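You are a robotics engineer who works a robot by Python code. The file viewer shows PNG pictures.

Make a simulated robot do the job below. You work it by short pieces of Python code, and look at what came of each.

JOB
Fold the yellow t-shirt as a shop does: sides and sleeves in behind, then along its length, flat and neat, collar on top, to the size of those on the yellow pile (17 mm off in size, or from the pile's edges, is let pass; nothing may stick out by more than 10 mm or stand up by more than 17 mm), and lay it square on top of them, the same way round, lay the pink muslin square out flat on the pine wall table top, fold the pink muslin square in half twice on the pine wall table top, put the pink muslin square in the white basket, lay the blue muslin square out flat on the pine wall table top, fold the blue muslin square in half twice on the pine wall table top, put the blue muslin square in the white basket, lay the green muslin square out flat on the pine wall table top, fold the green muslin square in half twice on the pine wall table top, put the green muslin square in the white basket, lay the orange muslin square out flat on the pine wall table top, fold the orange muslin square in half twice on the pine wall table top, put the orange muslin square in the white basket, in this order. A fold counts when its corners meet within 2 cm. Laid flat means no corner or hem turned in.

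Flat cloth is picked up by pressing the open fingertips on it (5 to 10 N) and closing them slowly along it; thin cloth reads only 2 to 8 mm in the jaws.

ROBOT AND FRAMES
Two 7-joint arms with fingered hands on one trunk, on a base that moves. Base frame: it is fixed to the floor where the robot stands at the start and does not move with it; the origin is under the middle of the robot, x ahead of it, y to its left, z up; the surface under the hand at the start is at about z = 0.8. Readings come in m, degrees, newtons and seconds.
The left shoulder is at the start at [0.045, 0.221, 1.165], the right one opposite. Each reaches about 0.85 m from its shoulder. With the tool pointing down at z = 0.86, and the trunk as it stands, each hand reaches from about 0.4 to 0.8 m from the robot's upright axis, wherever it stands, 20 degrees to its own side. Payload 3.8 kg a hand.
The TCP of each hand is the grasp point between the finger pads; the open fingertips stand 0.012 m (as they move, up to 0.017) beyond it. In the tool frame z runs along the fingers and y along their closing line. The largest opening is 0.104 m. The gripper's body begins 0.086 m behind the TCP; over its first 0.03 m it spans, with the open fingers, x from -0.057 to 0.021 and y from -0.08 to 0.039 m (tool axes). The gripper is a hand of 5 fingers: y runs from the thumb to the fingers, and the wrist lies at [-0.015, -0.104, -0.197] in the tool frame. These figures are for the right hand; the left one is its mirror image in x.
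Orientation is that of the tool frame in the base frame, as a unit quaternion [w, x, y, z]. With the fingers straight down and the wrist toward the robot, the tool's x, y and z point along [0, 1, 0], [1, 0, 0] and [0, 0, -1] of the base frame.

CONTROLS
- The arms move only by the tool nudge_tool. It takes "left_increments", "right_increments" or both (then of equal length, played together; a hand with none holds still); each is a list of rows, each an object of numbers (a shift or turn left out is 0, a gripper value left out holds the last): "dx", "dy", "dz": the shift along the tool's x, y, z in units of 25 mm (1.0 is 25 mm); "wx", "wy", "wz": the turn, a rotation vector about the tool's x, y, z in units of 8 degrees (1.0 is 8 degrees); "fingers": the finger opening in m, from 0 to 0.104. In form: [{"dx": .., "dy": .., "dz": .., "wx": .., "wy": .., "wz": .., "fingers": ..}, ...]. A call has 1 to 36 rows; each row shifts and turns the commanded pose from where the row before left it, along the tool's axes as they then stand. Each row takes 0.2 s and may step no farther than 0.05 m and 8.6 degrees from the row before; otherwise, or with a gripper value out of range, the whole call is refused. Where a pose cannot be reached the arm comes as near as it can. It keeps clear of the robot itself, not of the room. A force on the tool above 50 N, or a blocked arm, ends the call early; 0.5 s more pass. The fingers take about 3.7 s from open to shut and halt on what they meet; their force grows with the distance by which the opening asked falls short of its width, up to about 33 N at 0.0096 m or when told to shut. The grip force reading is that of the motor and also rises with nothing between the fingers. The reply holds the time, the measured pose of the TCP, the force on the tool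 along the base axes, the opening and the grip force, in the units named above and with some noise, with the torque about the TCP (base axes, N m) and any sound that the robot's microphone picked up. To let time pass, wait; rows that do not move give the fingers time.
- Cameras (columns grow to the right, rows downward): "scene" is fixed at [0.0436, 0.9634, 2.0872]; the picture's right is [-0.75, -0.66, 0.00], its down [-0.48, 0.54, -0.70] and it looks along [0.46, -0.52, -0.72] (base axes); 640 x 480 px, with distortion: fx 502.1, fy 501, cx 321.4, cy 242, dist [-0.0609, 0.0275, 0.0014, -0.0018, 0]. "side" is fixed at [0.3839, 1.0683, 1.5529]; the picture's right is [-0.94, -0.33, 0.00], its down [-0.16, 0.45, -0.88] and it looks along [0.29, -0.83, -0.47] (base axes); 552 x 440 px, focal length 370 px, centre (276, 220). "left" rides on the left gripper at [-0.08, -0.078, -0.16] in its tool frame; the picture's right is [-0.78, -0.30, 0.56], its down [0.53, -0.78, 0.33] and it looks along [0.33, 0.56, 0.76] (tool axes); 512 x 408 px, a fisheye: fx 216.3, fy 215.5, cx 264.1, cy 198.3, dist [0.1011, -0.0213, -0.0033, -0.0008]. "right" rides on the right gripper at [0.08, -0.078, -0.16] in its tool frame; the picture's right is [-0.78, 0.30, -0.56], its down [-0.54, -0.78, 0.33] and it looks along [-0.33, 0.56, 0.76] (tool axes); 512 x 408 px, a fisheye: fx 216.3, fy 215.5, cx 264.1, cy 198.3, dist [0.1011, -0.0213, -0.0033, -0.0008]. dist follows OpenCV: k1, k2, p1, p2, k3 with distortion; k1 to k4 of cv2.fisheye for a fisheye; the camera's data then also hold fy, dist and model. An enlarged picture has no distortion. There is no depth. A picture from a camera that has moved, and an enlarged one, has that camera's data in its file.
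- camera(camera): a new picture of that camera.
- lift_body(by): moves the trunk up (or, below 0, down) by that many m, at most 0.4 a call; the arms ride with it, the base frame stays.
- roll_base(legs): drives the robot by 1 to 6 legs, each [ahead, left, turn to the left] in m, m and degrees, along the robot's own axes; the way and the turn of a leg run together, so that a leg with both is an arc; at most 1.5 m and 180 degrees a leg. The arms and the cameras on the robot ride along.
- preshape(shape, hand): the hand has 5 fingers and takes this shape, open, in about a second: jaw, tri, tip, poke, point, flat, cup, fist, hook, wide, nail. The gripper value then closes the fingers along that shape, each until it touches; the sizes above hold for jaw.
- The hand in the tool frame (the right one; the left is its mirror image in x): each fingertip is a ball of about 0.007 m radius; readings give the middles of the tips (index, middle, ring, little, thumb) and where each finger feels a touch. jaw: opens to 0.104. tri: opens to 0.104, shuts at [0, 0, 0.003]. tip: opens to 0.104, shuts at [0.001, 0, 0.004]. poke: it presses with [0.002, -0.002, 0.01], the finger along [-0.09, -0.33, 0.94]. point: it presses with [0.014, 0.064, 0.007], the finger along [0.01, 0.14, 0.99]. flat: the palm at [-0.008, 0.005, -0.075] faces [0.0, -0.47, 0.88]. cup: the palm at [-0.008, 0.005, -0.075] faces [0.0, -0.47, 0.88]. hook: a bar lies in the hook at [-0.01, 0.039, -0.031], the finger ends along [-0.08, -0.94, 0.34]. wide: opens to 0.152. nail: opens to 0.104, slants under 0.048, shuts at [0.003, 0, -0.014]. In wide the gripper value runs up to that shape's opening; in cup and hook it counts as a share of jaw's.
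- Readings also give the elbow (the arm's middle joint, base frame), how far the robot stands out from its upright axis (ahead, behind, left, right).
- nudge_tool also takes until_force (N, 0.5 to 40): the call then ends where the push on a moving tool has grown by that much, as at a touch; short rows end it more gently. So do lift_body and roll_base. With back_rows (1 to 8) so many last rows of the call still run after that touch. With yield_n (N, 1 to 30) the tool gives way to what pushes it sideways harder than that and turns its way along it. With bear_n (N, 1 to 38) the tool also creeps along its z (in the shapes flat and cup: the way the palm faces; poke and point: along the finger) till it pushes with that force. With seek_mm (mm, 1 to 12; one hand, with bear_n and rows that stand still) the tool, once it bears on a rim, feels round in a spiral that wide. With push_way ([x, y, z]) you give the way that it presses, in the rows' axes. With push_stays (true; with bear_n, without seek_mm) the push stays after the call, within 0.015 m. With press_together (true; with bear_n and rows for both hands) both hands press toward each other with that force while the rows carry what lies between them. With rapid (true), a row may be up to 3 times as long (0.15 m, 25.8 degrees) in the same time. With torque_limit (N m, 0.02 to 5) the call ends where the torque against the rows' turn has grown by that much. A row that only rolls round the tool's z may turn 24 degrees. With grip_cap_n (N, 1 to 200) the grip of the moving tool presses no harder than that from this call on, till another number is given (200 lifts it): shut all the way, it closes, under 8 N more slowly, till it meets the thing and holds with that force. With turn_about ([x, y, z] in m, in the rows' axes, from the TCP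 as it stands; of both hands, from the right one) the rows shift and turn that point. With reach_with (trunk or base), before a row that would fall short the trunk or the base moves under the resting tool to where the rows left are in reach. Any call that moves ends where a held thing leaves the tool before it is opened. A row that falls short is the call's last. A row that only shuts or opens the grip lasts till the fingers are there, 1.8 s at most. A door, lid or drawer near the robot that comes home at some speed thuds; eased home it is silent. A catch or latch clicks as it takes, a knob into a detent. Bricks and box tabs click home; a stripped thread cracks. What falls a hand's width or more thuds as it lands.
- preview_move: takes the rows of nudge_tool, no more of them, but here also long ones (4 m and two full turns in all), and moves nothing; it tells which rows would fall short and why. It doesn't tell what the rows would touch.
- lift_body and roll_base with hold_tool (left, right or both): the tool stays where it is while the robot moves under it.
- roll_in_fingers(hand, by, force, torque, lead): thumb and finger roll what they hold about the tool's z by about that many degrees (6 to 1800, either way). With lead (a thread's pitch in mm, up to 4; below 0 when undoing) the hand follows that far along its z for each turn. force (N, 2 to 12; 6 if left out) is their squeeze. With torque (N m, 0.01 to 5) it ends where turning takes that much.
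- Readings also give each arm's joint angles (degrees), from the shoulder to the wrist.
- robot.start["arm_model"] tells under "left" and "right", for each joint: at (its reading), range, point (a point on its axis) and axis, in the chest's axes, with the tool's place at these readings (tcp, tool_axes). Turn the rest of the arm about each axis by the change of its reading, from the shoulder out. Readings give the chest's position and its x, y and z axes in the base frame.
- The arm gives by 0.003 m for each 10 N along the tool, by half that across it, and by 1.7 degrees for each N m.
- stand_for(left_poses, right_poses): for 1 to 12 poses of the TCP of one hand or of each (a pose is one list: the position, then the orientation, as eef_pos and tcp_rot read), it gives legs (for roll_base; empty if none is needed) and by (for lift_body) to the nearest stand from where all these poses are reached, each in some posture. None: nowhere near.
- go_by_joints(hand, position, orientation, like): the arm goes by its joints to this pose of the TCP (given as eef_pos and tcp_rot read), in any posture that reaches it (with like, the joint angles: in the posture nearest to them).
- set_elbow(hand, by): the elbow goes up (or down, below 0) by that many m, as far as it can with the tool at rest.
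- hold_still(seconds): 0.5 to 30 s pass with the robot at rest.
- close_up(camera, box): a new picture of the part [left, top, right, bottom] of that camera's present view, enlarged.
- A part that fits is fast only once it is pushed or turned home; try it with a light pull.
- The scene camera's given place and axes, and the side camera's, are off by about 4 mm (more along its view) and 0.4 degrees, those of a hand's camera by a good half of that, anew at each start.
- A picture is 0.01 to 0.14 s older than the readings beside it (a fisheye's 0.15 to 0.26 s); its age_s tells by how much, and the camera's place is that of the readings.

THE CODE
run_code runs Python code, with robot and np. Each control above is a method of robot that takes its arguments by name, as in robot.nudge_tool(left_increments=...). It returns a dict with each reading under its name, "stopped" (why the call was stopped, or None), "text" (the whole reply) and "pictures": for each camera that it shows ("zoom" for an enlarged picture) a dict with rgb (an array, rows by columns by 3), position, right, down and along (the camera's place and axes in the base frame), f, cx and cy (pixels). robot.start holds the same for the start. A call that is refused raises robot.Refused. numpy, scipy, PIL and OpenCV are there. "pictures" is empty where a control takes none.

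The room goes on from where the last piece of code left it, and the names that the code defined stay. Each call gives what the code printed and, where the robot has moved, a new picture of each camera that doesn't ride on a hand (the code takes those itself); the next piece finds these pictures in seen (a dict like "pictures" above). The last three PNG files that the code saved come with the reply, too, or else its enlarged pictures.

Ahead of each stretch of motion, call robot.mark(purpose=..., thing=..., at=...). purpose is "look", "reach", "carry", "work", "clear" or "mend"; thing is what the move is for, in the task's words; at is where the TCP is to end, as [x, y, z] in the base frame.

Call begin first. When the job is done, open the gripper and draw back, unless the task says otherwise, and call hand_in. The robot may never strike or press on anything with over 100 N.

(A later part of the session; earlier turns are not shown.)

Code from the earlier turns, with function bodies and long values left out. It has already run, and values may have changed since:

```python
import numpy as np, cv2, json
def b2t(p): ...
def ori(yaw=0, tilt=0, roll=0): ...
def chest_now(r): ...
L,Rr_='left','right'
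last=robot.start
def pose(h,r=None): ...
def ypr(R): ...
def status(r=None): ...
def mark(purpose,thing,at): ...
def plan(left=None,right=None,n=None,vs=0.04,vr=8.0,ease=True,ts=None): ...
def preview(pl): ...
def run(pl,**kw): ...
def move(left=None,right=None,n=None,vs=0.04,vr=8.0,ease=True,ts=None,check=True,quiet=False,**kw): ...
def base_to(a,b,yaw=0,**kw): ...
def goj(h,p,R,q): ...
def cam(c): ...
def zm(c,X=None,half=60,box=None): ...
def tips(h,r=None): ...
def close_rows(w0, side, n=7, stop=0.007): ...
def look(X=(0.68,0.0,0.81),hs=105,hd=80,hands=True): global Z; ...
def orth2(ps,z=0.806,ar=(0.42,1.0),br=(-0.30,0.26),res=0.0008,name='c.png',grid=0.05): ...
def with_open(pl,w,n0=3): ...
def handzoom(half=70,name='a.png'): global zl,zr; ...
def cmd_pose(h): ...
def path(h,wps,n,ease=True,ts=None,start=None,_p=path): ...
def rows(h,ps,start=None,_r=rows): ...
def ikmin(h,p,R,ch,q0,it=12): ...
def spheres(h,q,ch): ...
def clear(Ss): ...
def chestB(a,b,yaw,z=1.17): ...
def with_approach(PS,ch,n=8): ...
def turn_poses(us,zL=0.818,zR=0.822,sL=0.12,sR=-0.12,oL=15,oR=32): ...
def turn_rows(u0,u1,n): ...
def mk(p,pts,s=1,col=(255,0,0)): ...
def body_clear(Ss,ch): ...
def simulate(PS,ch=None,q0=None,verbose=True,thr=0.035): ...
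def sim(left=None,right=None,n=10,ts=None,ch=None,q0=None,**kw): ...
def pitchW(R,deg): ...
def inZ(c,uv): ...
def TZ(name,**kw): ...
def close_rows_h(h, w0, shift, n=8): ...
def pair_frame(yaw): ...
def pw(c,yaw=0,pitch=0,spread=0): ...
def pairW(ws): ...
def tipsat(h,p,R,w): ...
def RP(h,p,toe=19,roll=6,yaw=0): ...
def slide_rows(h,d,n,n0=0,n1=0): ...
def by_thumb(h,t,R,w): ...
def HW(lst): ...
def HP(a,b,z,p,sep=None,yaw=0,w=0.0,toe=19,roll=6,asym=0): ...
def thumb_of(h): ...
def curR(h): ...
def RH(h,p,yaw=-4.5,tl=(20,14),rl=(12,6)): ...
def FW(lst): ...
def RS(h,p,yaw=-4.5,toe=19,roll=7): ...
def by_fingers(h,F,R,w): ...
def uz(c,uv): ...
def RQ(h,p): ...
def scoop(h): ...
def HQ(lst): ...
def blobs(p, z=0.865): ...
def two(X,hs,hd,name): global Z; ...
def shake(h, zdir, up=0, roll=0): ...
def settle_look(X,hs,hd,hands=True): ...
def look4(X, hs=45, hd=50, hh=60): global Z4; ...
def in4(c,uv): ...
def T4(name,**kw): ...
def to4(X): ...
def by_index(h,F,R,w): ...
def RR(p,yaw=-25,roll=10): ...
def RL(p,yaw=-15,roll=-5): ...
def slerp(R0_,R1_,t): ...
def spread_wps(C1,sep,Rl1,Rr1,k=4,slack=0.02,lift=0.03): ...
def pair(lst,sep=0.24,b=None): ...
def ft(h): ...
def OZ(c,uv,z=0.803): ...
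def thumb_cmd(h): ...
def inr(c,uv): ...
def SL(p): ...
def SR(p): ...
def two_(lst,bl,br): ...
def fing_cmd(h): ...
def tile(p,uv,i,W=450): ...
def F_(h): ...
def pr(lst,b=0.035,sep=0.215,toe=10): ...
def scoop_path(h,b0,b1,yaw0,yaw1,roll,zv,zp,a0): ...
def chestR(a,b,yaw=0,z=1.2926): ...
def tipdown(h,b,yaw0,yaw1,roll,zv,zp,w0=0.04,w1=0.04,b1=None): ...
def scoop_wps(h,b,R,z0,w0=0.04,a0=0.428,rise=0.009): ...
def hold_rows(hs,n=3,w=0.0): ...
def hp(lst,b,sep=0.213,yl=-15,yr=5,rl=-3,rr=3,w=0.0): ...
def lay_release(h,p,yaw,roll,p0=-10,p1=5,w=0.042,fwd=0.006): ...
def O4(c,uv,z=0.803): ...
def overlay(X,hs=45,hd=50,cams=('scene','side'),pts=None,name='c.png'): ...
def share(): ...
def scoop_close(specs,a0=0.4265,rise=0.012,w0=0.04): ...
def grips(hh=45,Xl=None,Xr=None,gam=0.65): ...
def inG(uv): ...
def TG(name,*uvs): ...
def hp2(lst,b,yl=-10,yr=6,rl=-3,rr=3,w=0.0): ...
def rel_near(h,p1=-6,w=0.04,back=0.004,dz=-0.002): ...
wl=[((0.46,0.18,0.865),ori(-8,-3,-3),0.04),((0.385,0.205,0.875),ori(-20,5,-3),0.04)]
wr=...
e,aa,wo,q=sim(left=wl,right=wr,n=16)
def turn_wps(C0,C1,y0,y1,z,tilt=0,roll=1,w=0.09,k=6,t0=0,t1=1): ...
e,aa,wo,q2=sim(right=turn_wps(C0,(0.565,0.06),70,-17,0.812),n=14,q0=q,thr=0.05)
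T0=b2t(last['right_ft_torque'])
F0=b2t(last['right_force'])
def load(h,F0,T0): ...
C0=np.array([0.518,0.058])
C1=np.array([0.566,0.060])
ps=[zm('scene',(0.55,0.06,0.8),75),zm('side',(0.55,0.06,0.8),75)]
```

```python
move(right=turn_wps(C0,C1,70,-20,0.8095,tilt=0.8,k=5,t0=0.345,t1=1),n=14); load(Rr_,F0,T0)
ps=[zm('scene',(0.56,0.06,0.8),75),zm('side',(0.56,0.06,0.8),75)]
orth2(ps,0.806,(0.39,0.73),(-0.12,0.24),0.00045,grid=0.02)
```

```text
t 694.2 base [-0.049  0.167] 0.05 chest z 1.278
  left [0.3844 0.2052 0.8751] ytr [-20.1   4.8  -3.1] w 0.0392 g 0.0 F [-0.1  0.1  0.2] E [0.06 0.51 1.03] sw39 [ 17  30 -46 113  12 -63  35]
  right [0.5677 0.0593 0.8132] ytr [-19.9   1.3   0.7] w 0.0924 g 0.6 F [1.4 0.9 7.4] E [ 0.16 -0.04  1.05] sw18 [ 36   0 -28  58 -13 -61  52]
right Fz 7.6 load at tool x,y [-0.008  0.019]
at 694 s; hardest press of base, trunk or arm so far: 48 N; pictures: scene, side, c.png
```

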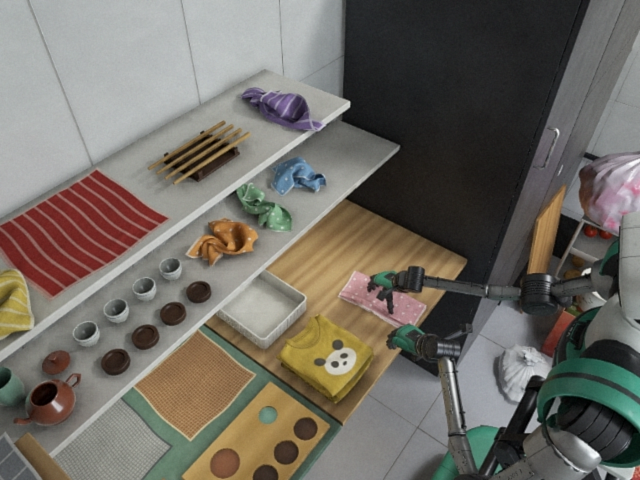

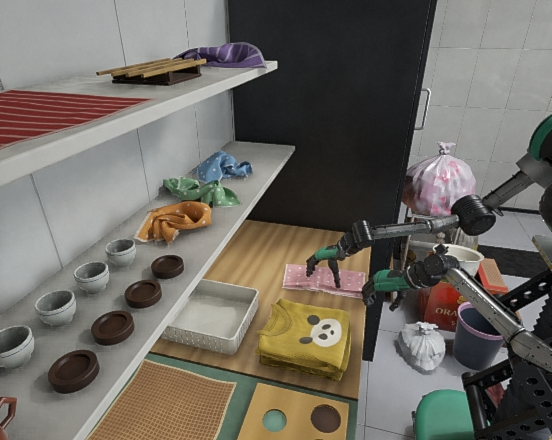

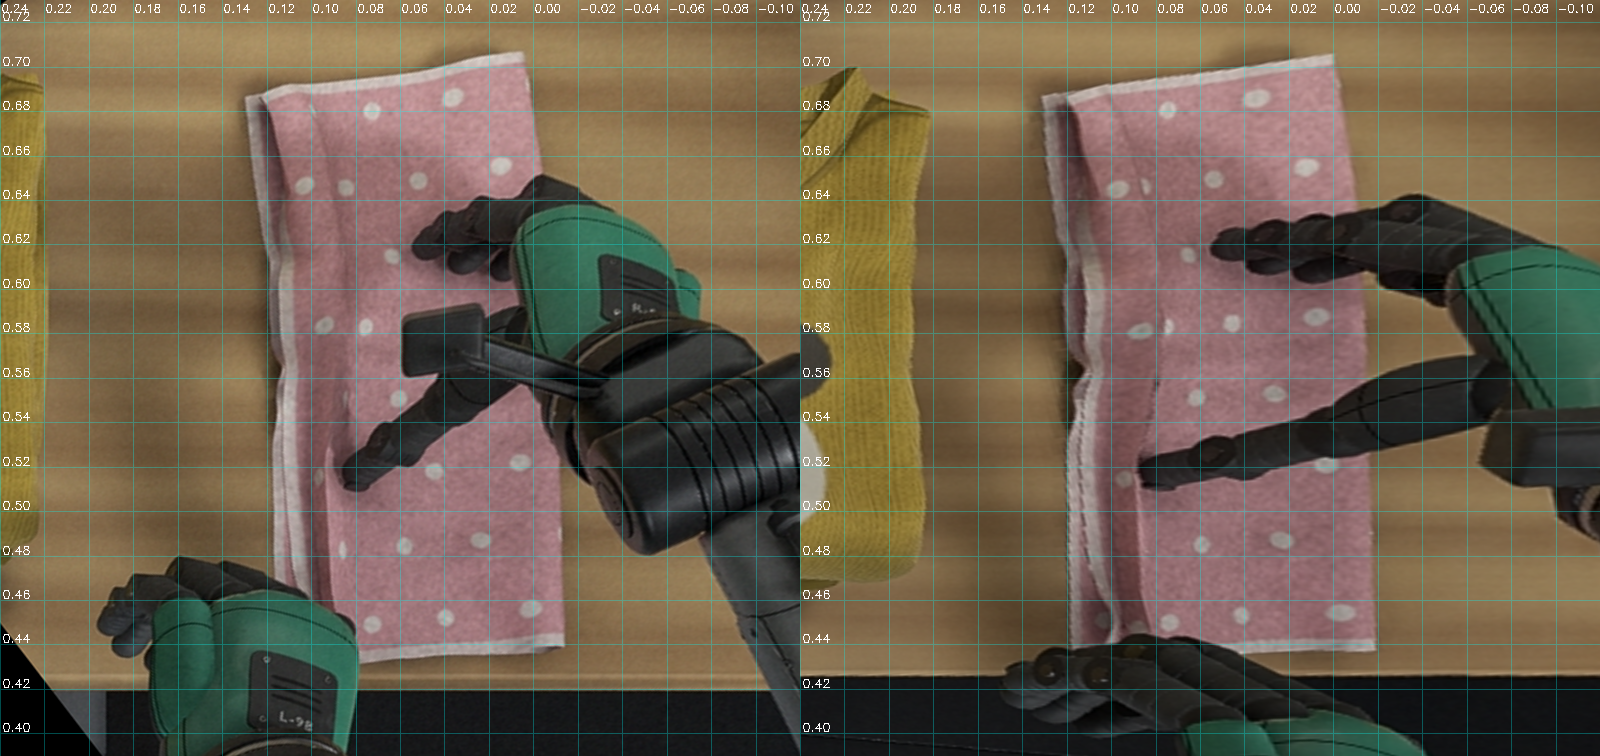

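```python
look4((0.45,0.07,0.81),hs=30,hd=30,hh=45)
```

```text
at 694 s; hardest press of base, trunk or arm so far: 48 N; pictures: a.png, b.png
```

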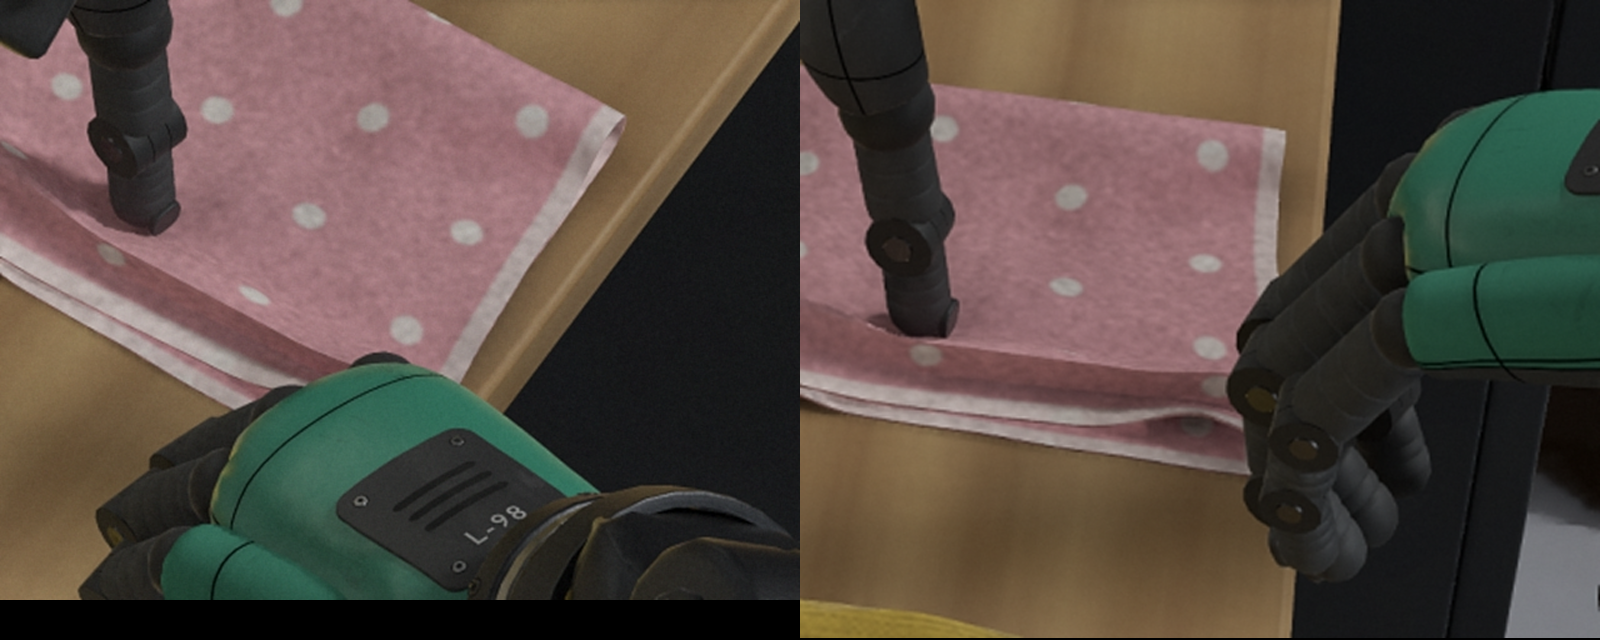

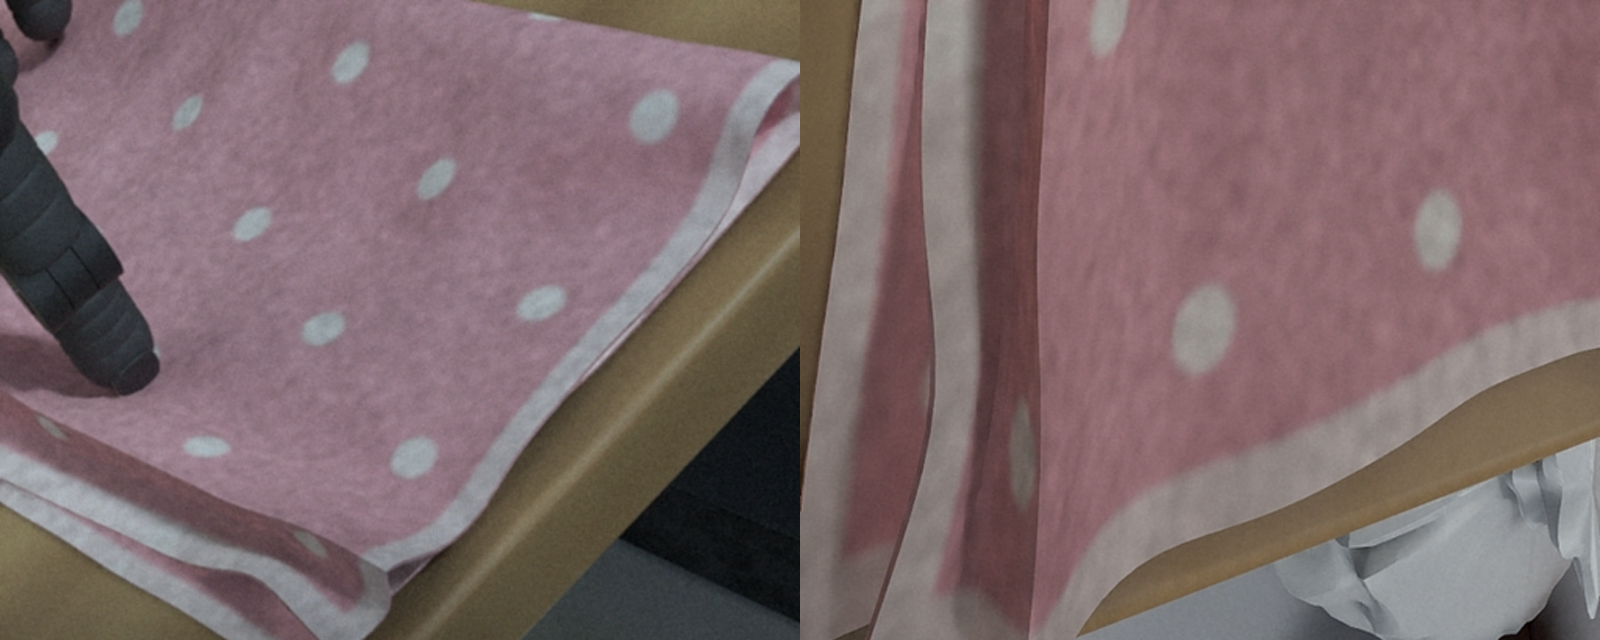

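```python
YL,YR=-30,18; bl,br=0.087,0.009
def RLs(p): return ori(YL,p,-2)
def RRs(p): return ori(YR,p,3)
al,ar=0.461,0.464
wl0=[((0.395,0.17,0.865),ori(-25,20,-3),0.05),by_fingers(L,(al-0.006,bl+0.004,0.835),RLs(42),0.062),by_fingers(L,(al,bl,0.815),RLs(44),0.062)]
wr0=[((0.562,0.055,0.84),ori(-18,2,1),0.088),((0.48,0.0,0.865),ori(5,18,2),0.07),by_fingers(Rr_,(ar-0.004,br-0.003,0.838),RRs(42),0.062),by_fingers(Rr_,(ar,br,0.818),RRs(44),0.062)]
for w_ in wl0: print(tipsat(L,*w_)[4])
for w_ in wr0: print(tipsat(Rr_,*w_)[4])
e,aa,wo,q=sim(left=wl0,right=wr0,n=24)
wl1=[by_fingers(L,(0.447,bl,0.8045),RLs(52),0.045),by_fingers(L,(0.433,bl,0.8045),RLs(60),0.03)]
wr1=[by_fingers(Rr_,(0.448,br,0.808),RRs(52),0.045),by_fingers(Rr_,(0.433,br,0.808),RRs(60),0.03)]
e,aa,wo,q=sim(left=wl1,right=wr1,n=10,q0=q,ch=chest_now(last))
def foldpath(lst,pl,pr_,Rl,Rr):
    # pl,pr_: (b,dz) of each TCP ; lst: (a,z,dpitch)
    return dict(left=[((a,pl[0],z+pl[1]),pitchW(Rl,d),0.0) for a,z,d in lst],right=[((a,pr_[0],z+pr_[1]),pitchW(Rr,d),0.0) for a,z,d in lst])
W=foldpath([(0.42,0.815,0),(0.428,0.87,-10),(0.435,0.935,-25),(0.49,0.92,-40),(0.535,0.87,-50),(0.555,0.83,-56)],(bl+0.003,-0.0015),(br-0.002,0.0015),RLs(50),RRs(50))
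e,aa,wo,q=sim(**W,n=24,q0=q,ch=chest_now(last))
print(ypr(W['left'][-1][1]),ypr(W['right'][-1][1]),tipsat(L,*W['left'][-1]),tipsat(Rr_,*W['right'][-1]))
```

```text
[0.367 0.182 0.852]
[0.403 0.119 0.785]
[0.411 0.114 0.763]
[0.513 0.071 0.836]
[ 0.44  -0.003  0.85 ]
[ 0.403 -0.01   0.788]
[ 0.409 -0.006  0.766]
err {'left': 0, 'right': 0} arm-arm (0.046, 'cam', 'cam', 23) {('left', 'body'): (-0.024, 'elbow', 23)}
   left [ -1.  -5. -22.  73. -44.  11.  38.] sw-10 E [-0.02  0.35  0.99]
   right [-10.  18. -13.  86. -17.  12.  34.] sw27 E [-0.06 -0.14  1.  ]
err {'left': 0, 'right': 0.0002} arm-arm (0.038, 'cam', 'cam', 9) {('left', 'body'): (-0.07, 'elbow', 9)}
   left [ -1. -16.  -6.  56. -39.  42.  18.] sw-31 E [-0.01  0.3   1.  ]
   right [-10.   7.  -5.  72. -16.  40.  23.] sw13 E [-0.06 -0.09  0.99]
err {'left': 0.0001, 'right': 0} arm-arm (0.031, 'cam', 'cam', 2) {('left', 'body'): (-0.067, 'elbow', 0)}
   left [ 54.  -4. -54.  31.  62. -37.   7.] sw43 E [0.21 0.35 1.11]
   right [ 44.  26. -46.  60.  56. -48.  12.] sw52 E [ 0.17 -0.16  1.09]
[-16.1415  -2.8294 -25.7078] [ 7.7452 -5.3461 16.5649] [[0.559 0.081 0.827]
 [0.564 0.096 0.82 ]
 [0.57  0.112 0.816]
 [0.575 0.131 0.823]
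 [0.547 0.092 0.827]] [[ 0.561  0.015  0.829]
 [ 0.563 -0.001  0.824]
 [ 0.566 -0.018  0.823]
 [ 0.569 -0.037  0.833]
 [ 0.547  0.006  0.83 ]]
at 694 s; hardest press of base, trunk or arm so far: 48 N; pictures: none, as the robot has not moved
```

```python
YL,YR=-27,15
mark('reach','pink muslin square',(0.435,0.095,0.79))
wl0=[((0.39,0.19,0.87),ori(-22,12,-3),0.045),((0.40,0.15,0.85),ori(-25,28,-3),0.055),by_fingers(L,(al-0.006,bl+0.003,0.833),RLs(42),0.062),by_fingers(L,(al,bl,0.818),RLs(44),0.062)]
wr0=[((0.564,0.057,0.838),ori(-19,2,1),0.088),((0.47,0.0,0.86),ori(5,20,2),0.07),by_fingers(Rr_,(ar-0.004,br-0.003,0.838),RRs(42),0.062),by_fingers(Rr_,(ar,br,0.821),RRs(44),0.062)]
e,aa,wo,q=sim(left=wl0,right=wr0,n=24,ts=[0.2,0.6,0.88,1]); assert aa[0]>0.005
from itertools import chain
pp=path(Rr_,wr0,24,False,[0.2,0.6,0.88,1]); print([tipsat(Rr_,x[0],x[1],x[2])[4][[0,2]].tolist() for x in pp[8:]])
move(left=wl0,right=wr0,n=16,ts=[0.2,0.6,0.88,1])
grips(50,Xl=(0.44,0.09,0.805),Xr=(0.44,0.01,0.805),gam=0.8)
look4((0.46,0.05,0.81),hs=35,hd=35,hh=70)
```

```text
err {'left': 0.0002, 'right': 0.0001} arm-arm (0.024, 'cam', 'cam', 23) {('left', 'body'): (-0.053, 'elbow', 23)}
   left [ -4. -12. -16.  74. -55.  12.  41.] sw-21 E [-0.03  0.32  0.99]
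   right [-12.  12.  -9.  88. -27.  11.  39.] sw18 E [-0.07 -0.11  0.99]
[[0.485, 0.841], [0.474, 0.843], [0.462, 0.844], [0.451, 0.844], [0.441, 0.844], [0.433, 0.844], [0.427, 0.842], [0.42, 0.836], [0.414, 0.828], [0.409, 0.818], [0.405, 0.808], [0.402, 0.798], [0.403, 0.789], [0.403, 0.782], [0.405, 0.776], [0.408, 0.769]]
t 698.5 base [-0.049  0.167] 0.05 chest z 1.279
  left [0.4349 0.0998 0.7941] ytr [-26.8  44.2  -1.8] w 0.0605 g 0.2 F [-0.6  0.1  0.6] E [0.04 0.43 1.  ] sw27 [ 13  13 -54  74 -98 -22 122]
  right [0.4325 0.0029 0.7998] ytr [14.8 43.3  3.1] w 0.0637 g 0.1 F [ 0.3 -0.3  0. ] E [-0.07 -0.11  0.99] sw16 [-13  11  -7  89 -40  10  51]
at 698 s; hardest press of base, trunk or arm so far: 48 N; pictures: scene, side, c.png, a.png, b.png
```

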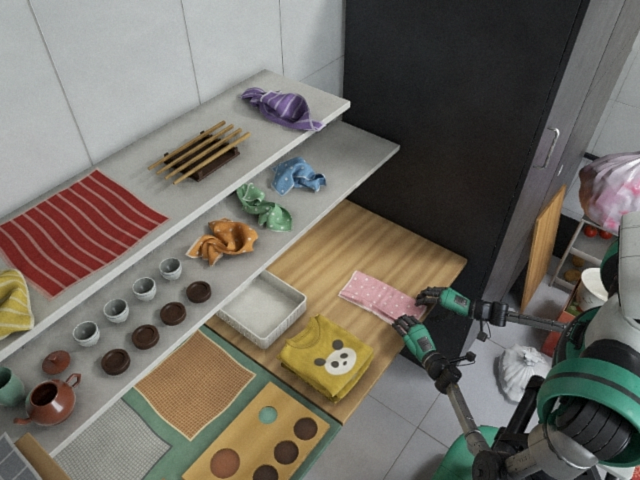

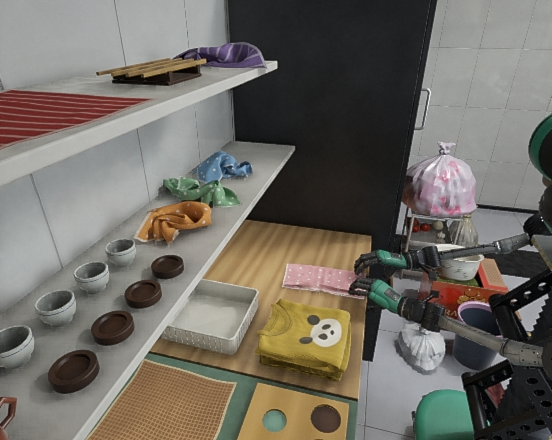

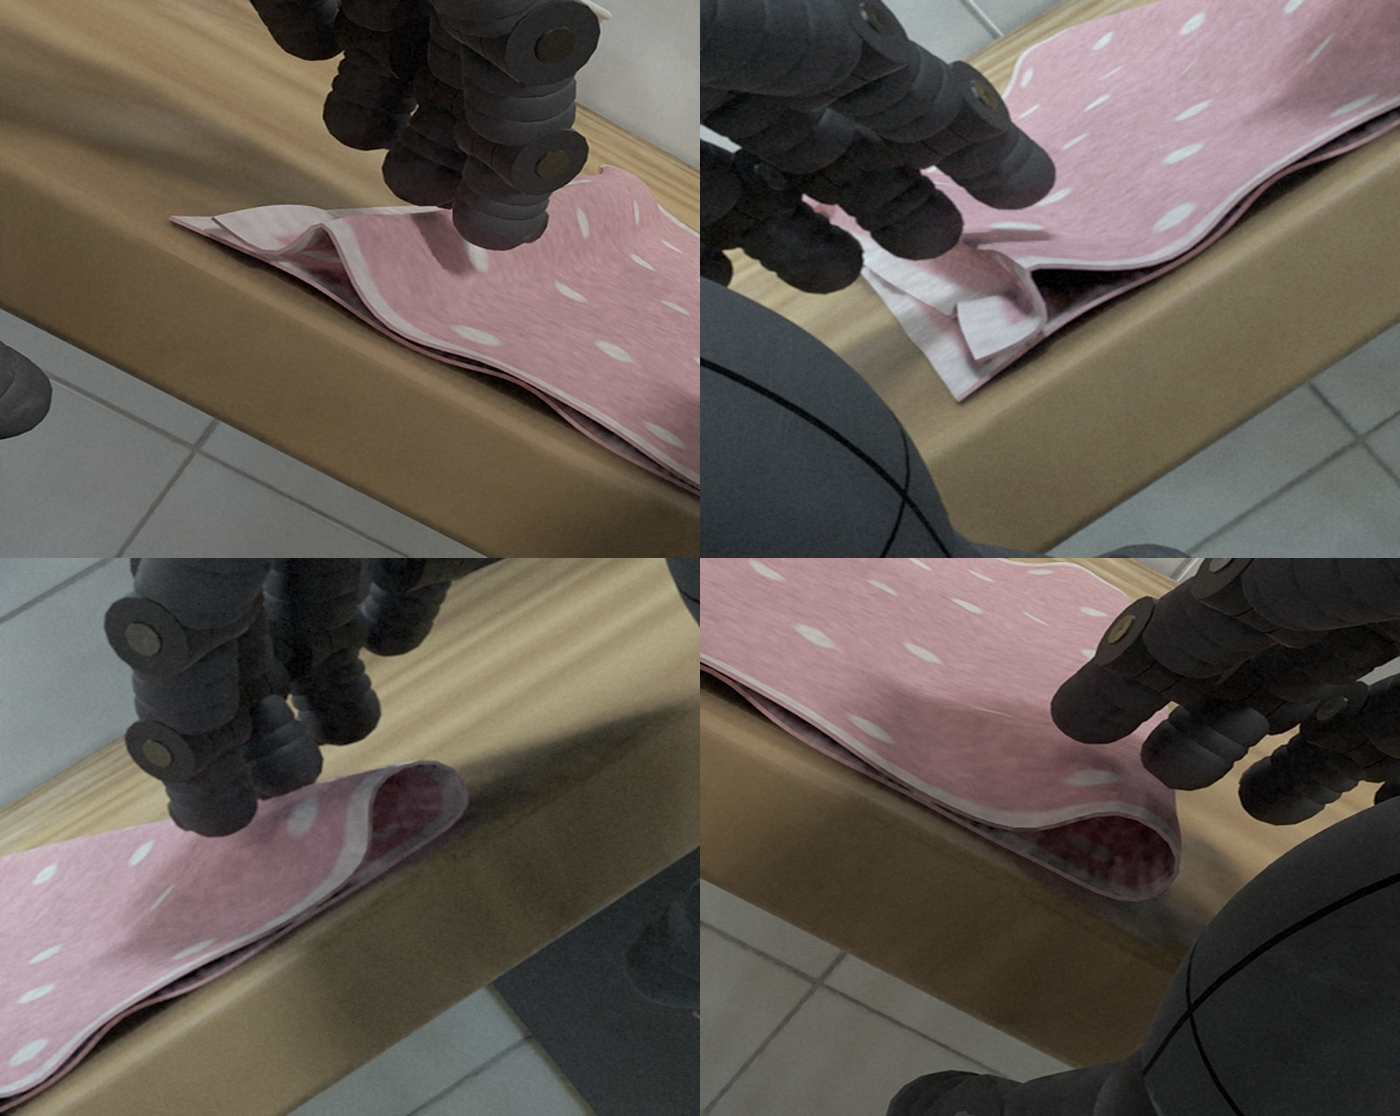

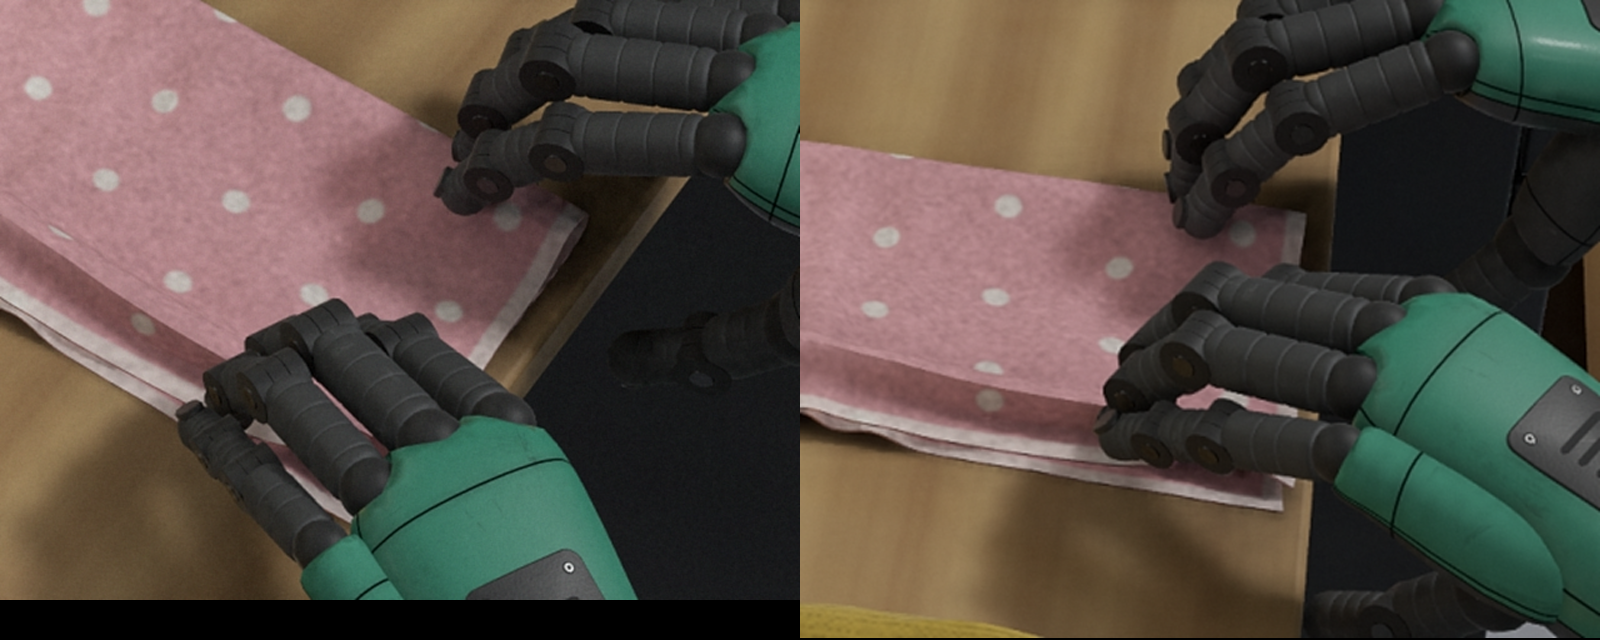

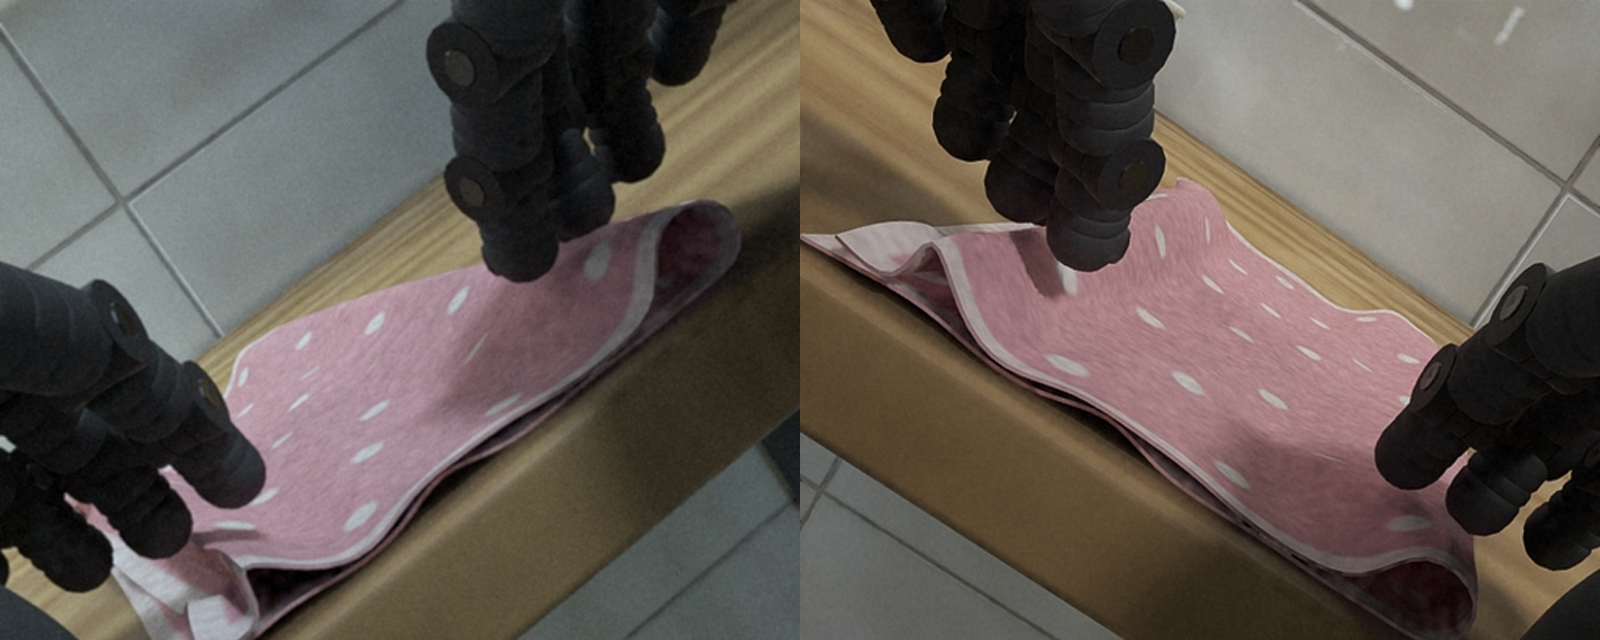

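```python
mark('work','pink muslin square',(0.418,0.09,0.815))
move(left=[by_fingers(L,(al,bl,0.8038),RLs(45),0.062)],right=[by_fingers(Rr_,(ar,br,0.8076),RRs(45),0.062)],n=4)
assert F_(L)[2]>1.8 and F_(Rr_)[2]>1.8
wl1=[by_fingers(L,(0.447,bl,0.8035),RLs(52),0.047),by_fingers(L,(0.433,bl,0.8035),RLs(58),0.03)]
wr1=[by_fingers(Rr_,(0.448,br,0.8073),RRs(52),0.047),by_fingers(Rr_,(0.433,br,0.8073),RRs(58),0.03)]
move(left=wl1,right=wr1,n=8,ease=False,ts=[0.5,1])
grips(50,Xl=(0.42,0.09,0.80),Xr=(0.42,0.01,0.80),gam=0.8)
```

```text
t 699.7 base [-0.049  0.167] 0.05 chest z 1.279
  left [0.434  0.1    0.7813] ytr [-27.   44.9  -2.1] w 0.0619 g 0.1 F [-1.   0.4  3.3] E [0.05 0.43 1.  ] sw30 [  15   12  -58   70 -102  -26  129]
  right [0.4341 0.0024 0.7844] ytr [14.9 45.2  2.9] w 0.064 g 0.0 F [-0.  -0.6  3.3] E [-0.06 -0.08  0.99] sw10 [-12   6  -4  84 -41  17  46]
t 701.8 base [-0.049  0.167] 0.05 chest z 1.278
  left [0.4194 0.0932 0.7878] ytr [-27.3  57.9  -1.6] w 0.0322 g 12.4 F [-0.7  0.5  2.6] E [0.07 0.42 1.  ] sw38 [  19   11  -69   60 -116  -46  148]
  right [0.4193 0.0055 0.7922] ytr [14.9 57.8  3.5] w 0.0339 g 13.5 F [ 1.1 -0.3  2.3] E [-0.07 -0.05  0.99] sw0 [-12  -1   3  76 -30  37  30]
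at 703 s; hardest press of base, trunk or arm so far: 48 N; pictures: scene, side, c.png
```

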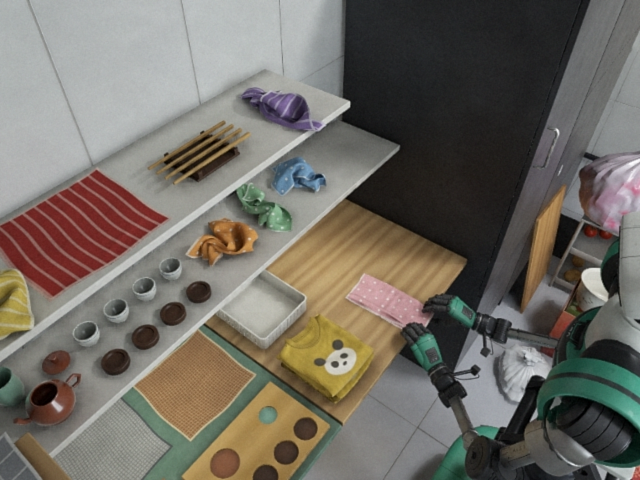

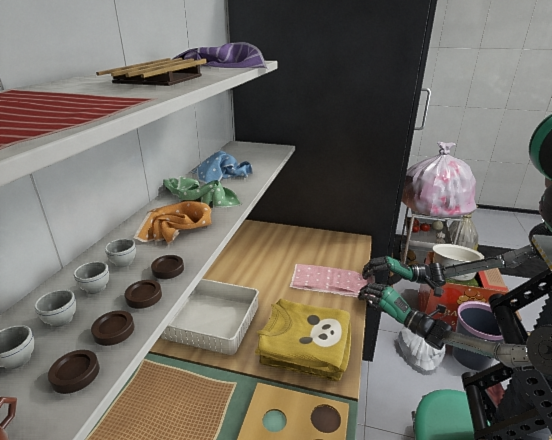

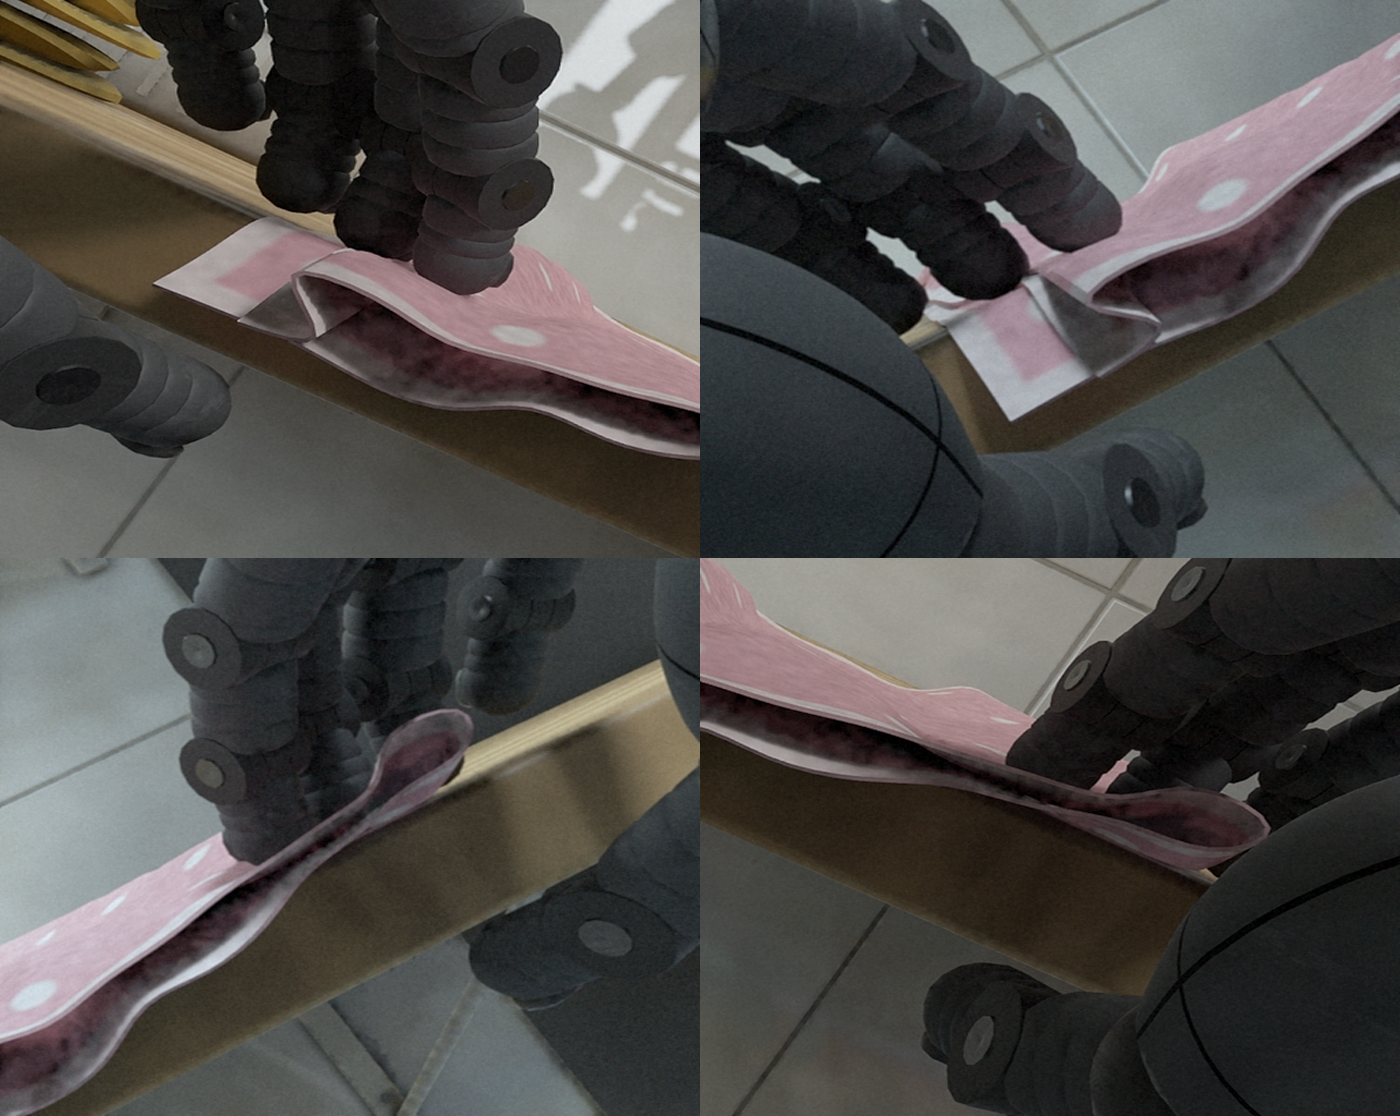

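```python
def close_steep(h,b,Rf,z):
    return [by_fingers(h,(0.431,b,z),Rf(58),0.022),by_fingers(h,(0.4285,b,z+0.0005),Rf(57),0.015),by_fingers(h,(0.4265,b,z+0.002),Rf(54),0.008),by_fingers(h,(0.425,b,z+0.007),Rf(51),0.0),by_fingers(h,(0.425,b,z+0.013),Rf(50),0.0)]
pl=plan(left=close_steep(L,bl,RLs,0.8035),right=close_steep(Rr_,br,RRs,0.8073),n=10,ease=False,ts=[0.2,0.4,0.6,0.8,1.0])
for k in pl: pl[k]+=[{'fingers':0.0}]*2
assert 'every row is in reach' in preview(pl); run(pl); status(); ft(L); ft(Rr_)
grips(45,gam=0.75)
```

```text
t 705.5 base [-0.049  0.167] 0.05 chest z 1.279
  left [0.4181 0.0907 0.813 ] ytr [-26.8  50.4  -2.1] w 0.0088 g 6.2 F [-0.9 -0.1  0.4] E [0.04 0.44 1.  ] sw29 [  13   14  -60   76 -103  -31  129]
  right [0.4174 0.0081 0.8167] ytr [14.8 50.   2.6] w 0.0 g 14.0 F [ 0.3  0.3 -0.1] E [-0.09 -0.08  0.99] sw9 [-17   6  -4  91 -32  18  38]
    left_width: 0.0088
    left_gripper_force: 6.2
    left_fingertips: [[-0.006, 0.009, 0.0025], [0.0109, 0.0094, 0.0032], [0.0287, 0.0047, 0.0], [0.041, 0.0083, -0.012], [-0.0005, -0.0062, 0.0004]]
    right_width: 0.0
    right_gripper_force: 14.0
    right_fingertips: [[0.0037, 0.0059, 0.0052], [-0.0112, 0.0025, 0.0058], [-0.0276, -0.0005, 0.0008], [-0.0426, 0.0017, -0.0135], [-0.001, -0.0066, 0.0044]]
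at 706 s; hardest press of base, trunk or arm so far: 48 N; pictures: scene, side, c.png
```

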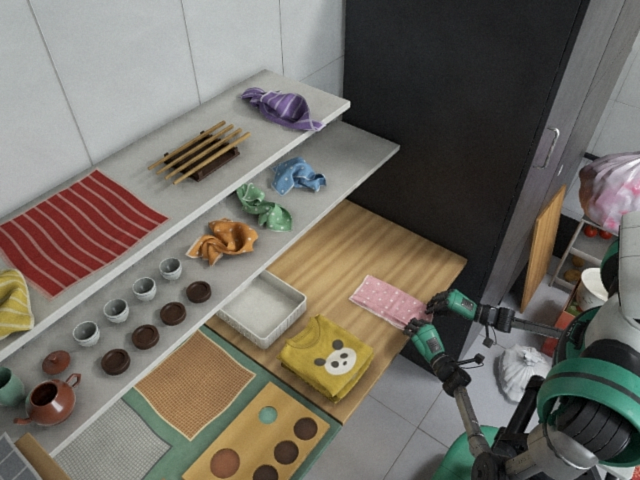

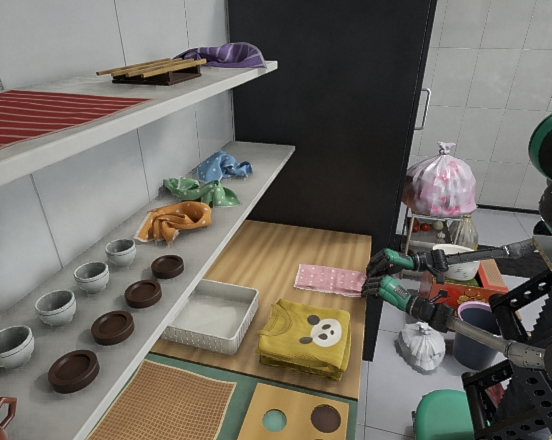

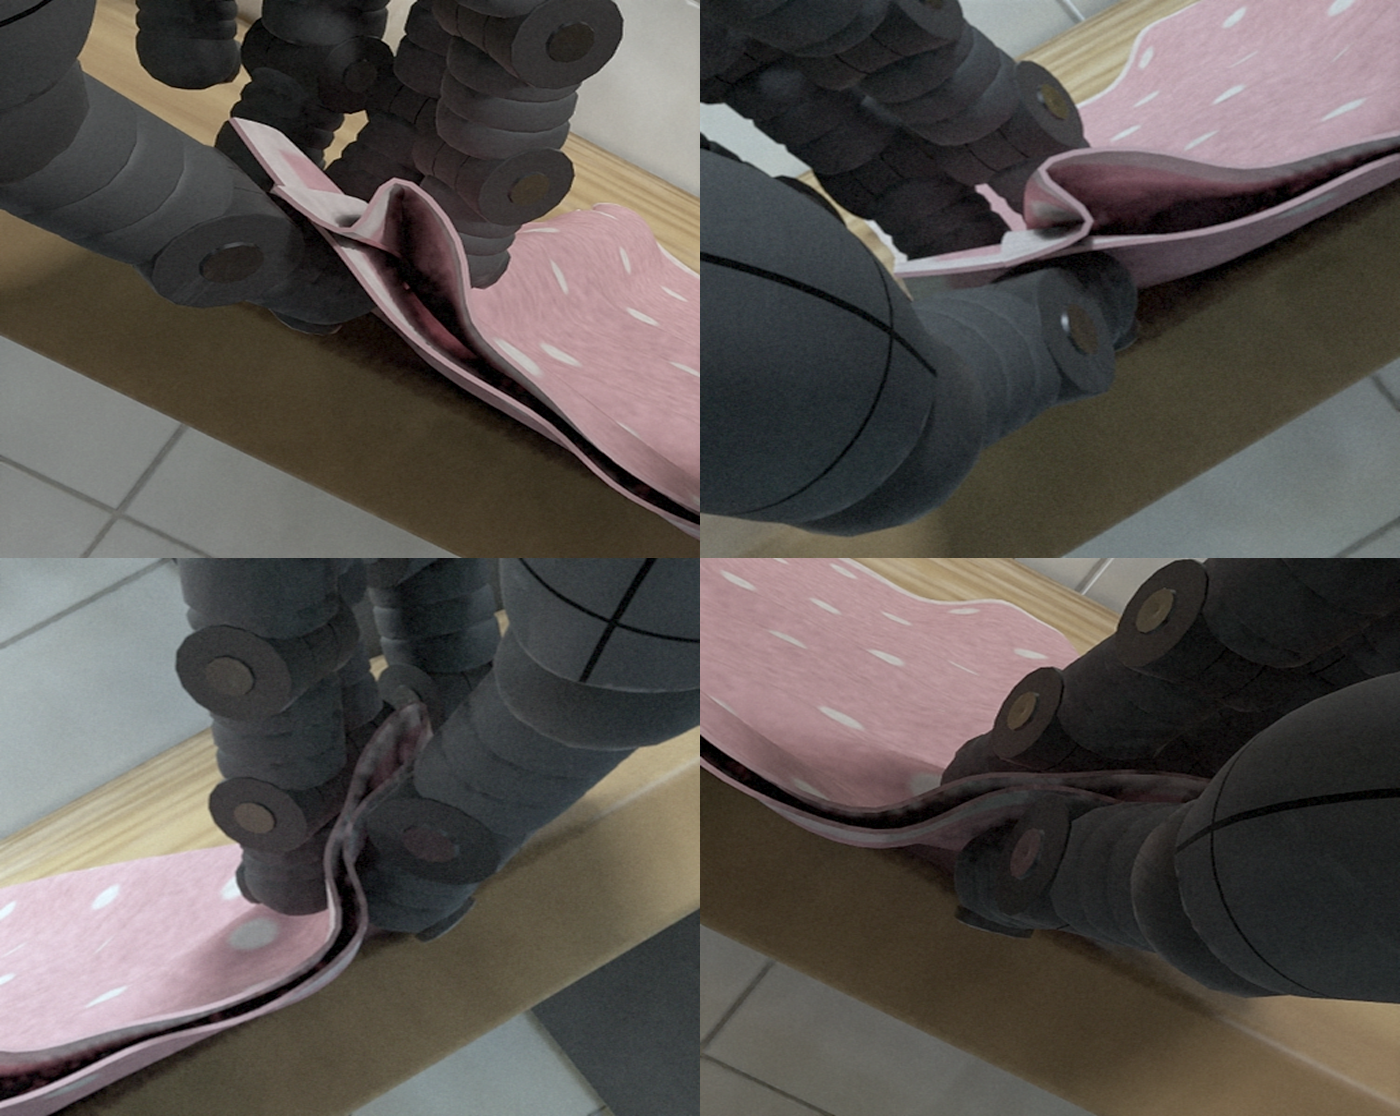

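```python
Rl_s,Rr_s=RLs(50),RRs(50); PL,PR=(0.0905,-0.0015),(0.008,0.0015)
def fp(lst,bl_=None,br_=None,relax=0):
    out=dict(left=[],right=[])
    for a,z,d,rx in lst:
        for h,R,(b,dz),y,s in((L,Rl_s,PL,YL,-1),(Rr_,Rr_s,PR,YR,1)):
            Rw=pitchW(R,d); Ro=ori(y,50+d,s*3); aa_=a[0 if h==L else 1] if np.ndim(a) else a
            out[h].append(((aa_,b+(0 if bl_ is None else bl_),z+dz),slerp(Rw,Ro,rx),0.0))
    return out
W=fp([(0.422,0.84,-4,0),(0.43,0.89,-14,0.1),(0.438,0.93,-25,0.2)])
e,aa,wo,q=sim(**W,n=12); assert aa[0]>0.005
move(**W,n=12); ft(L)
look4((0.51,0.05,0.85),hs=55,hd=55,hh=150)
```

```text
err {'left': 0.0002, 'right': 0} arm-arm (0.007, 'cam', 'cam', 11) {('left', 'body'): (0.025, 'fore', 0)}
   left [ 29.  23. -60. 104.  -6. -44.  59.] sw42 E [0.11 0.48 1.04]
   right [  4.  48. -30. 119.   5. -37.  51.] sw56 E [ 0.01 -0.26  1.07]
t 708.7 base [-0.049  0.167] 0.05 chest z 1.279
  left [0.4388 0.0898 0.9283] ytr [-24.9  26.7 -11. ] w 0.0042 g 14.1 F [-0.5 -0.7  0.3] E [0.11 0.48 1.04] sw42 [ 29  23 -60 104  -5 -44  58]
  right [0.4381 0.0071 0.9306] ytr [13.1 25.3  7.9] w 0.0 g 13.5 F [ 0.3  0.6 -0.4] E [ 0.01 -0.27  1.08] sw57 [  5  49 -30 119   6 -36  51]
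    left_width: 0.0042
    left_gripper_force: 14.1
    left_fingertips: [[-0.005, 0.0089, 0.0037], [0.0109, 0.0058, 0.0022], [0.0285, 0.0041, 0.0002], [0.0426, 0.006, -0.0123], [0.0013, -0.0039, 0.0018]]
at 713 s; hardest press of base, trunk or arm so far: 48 N; pictures: scene, side, a.png, b.png
```

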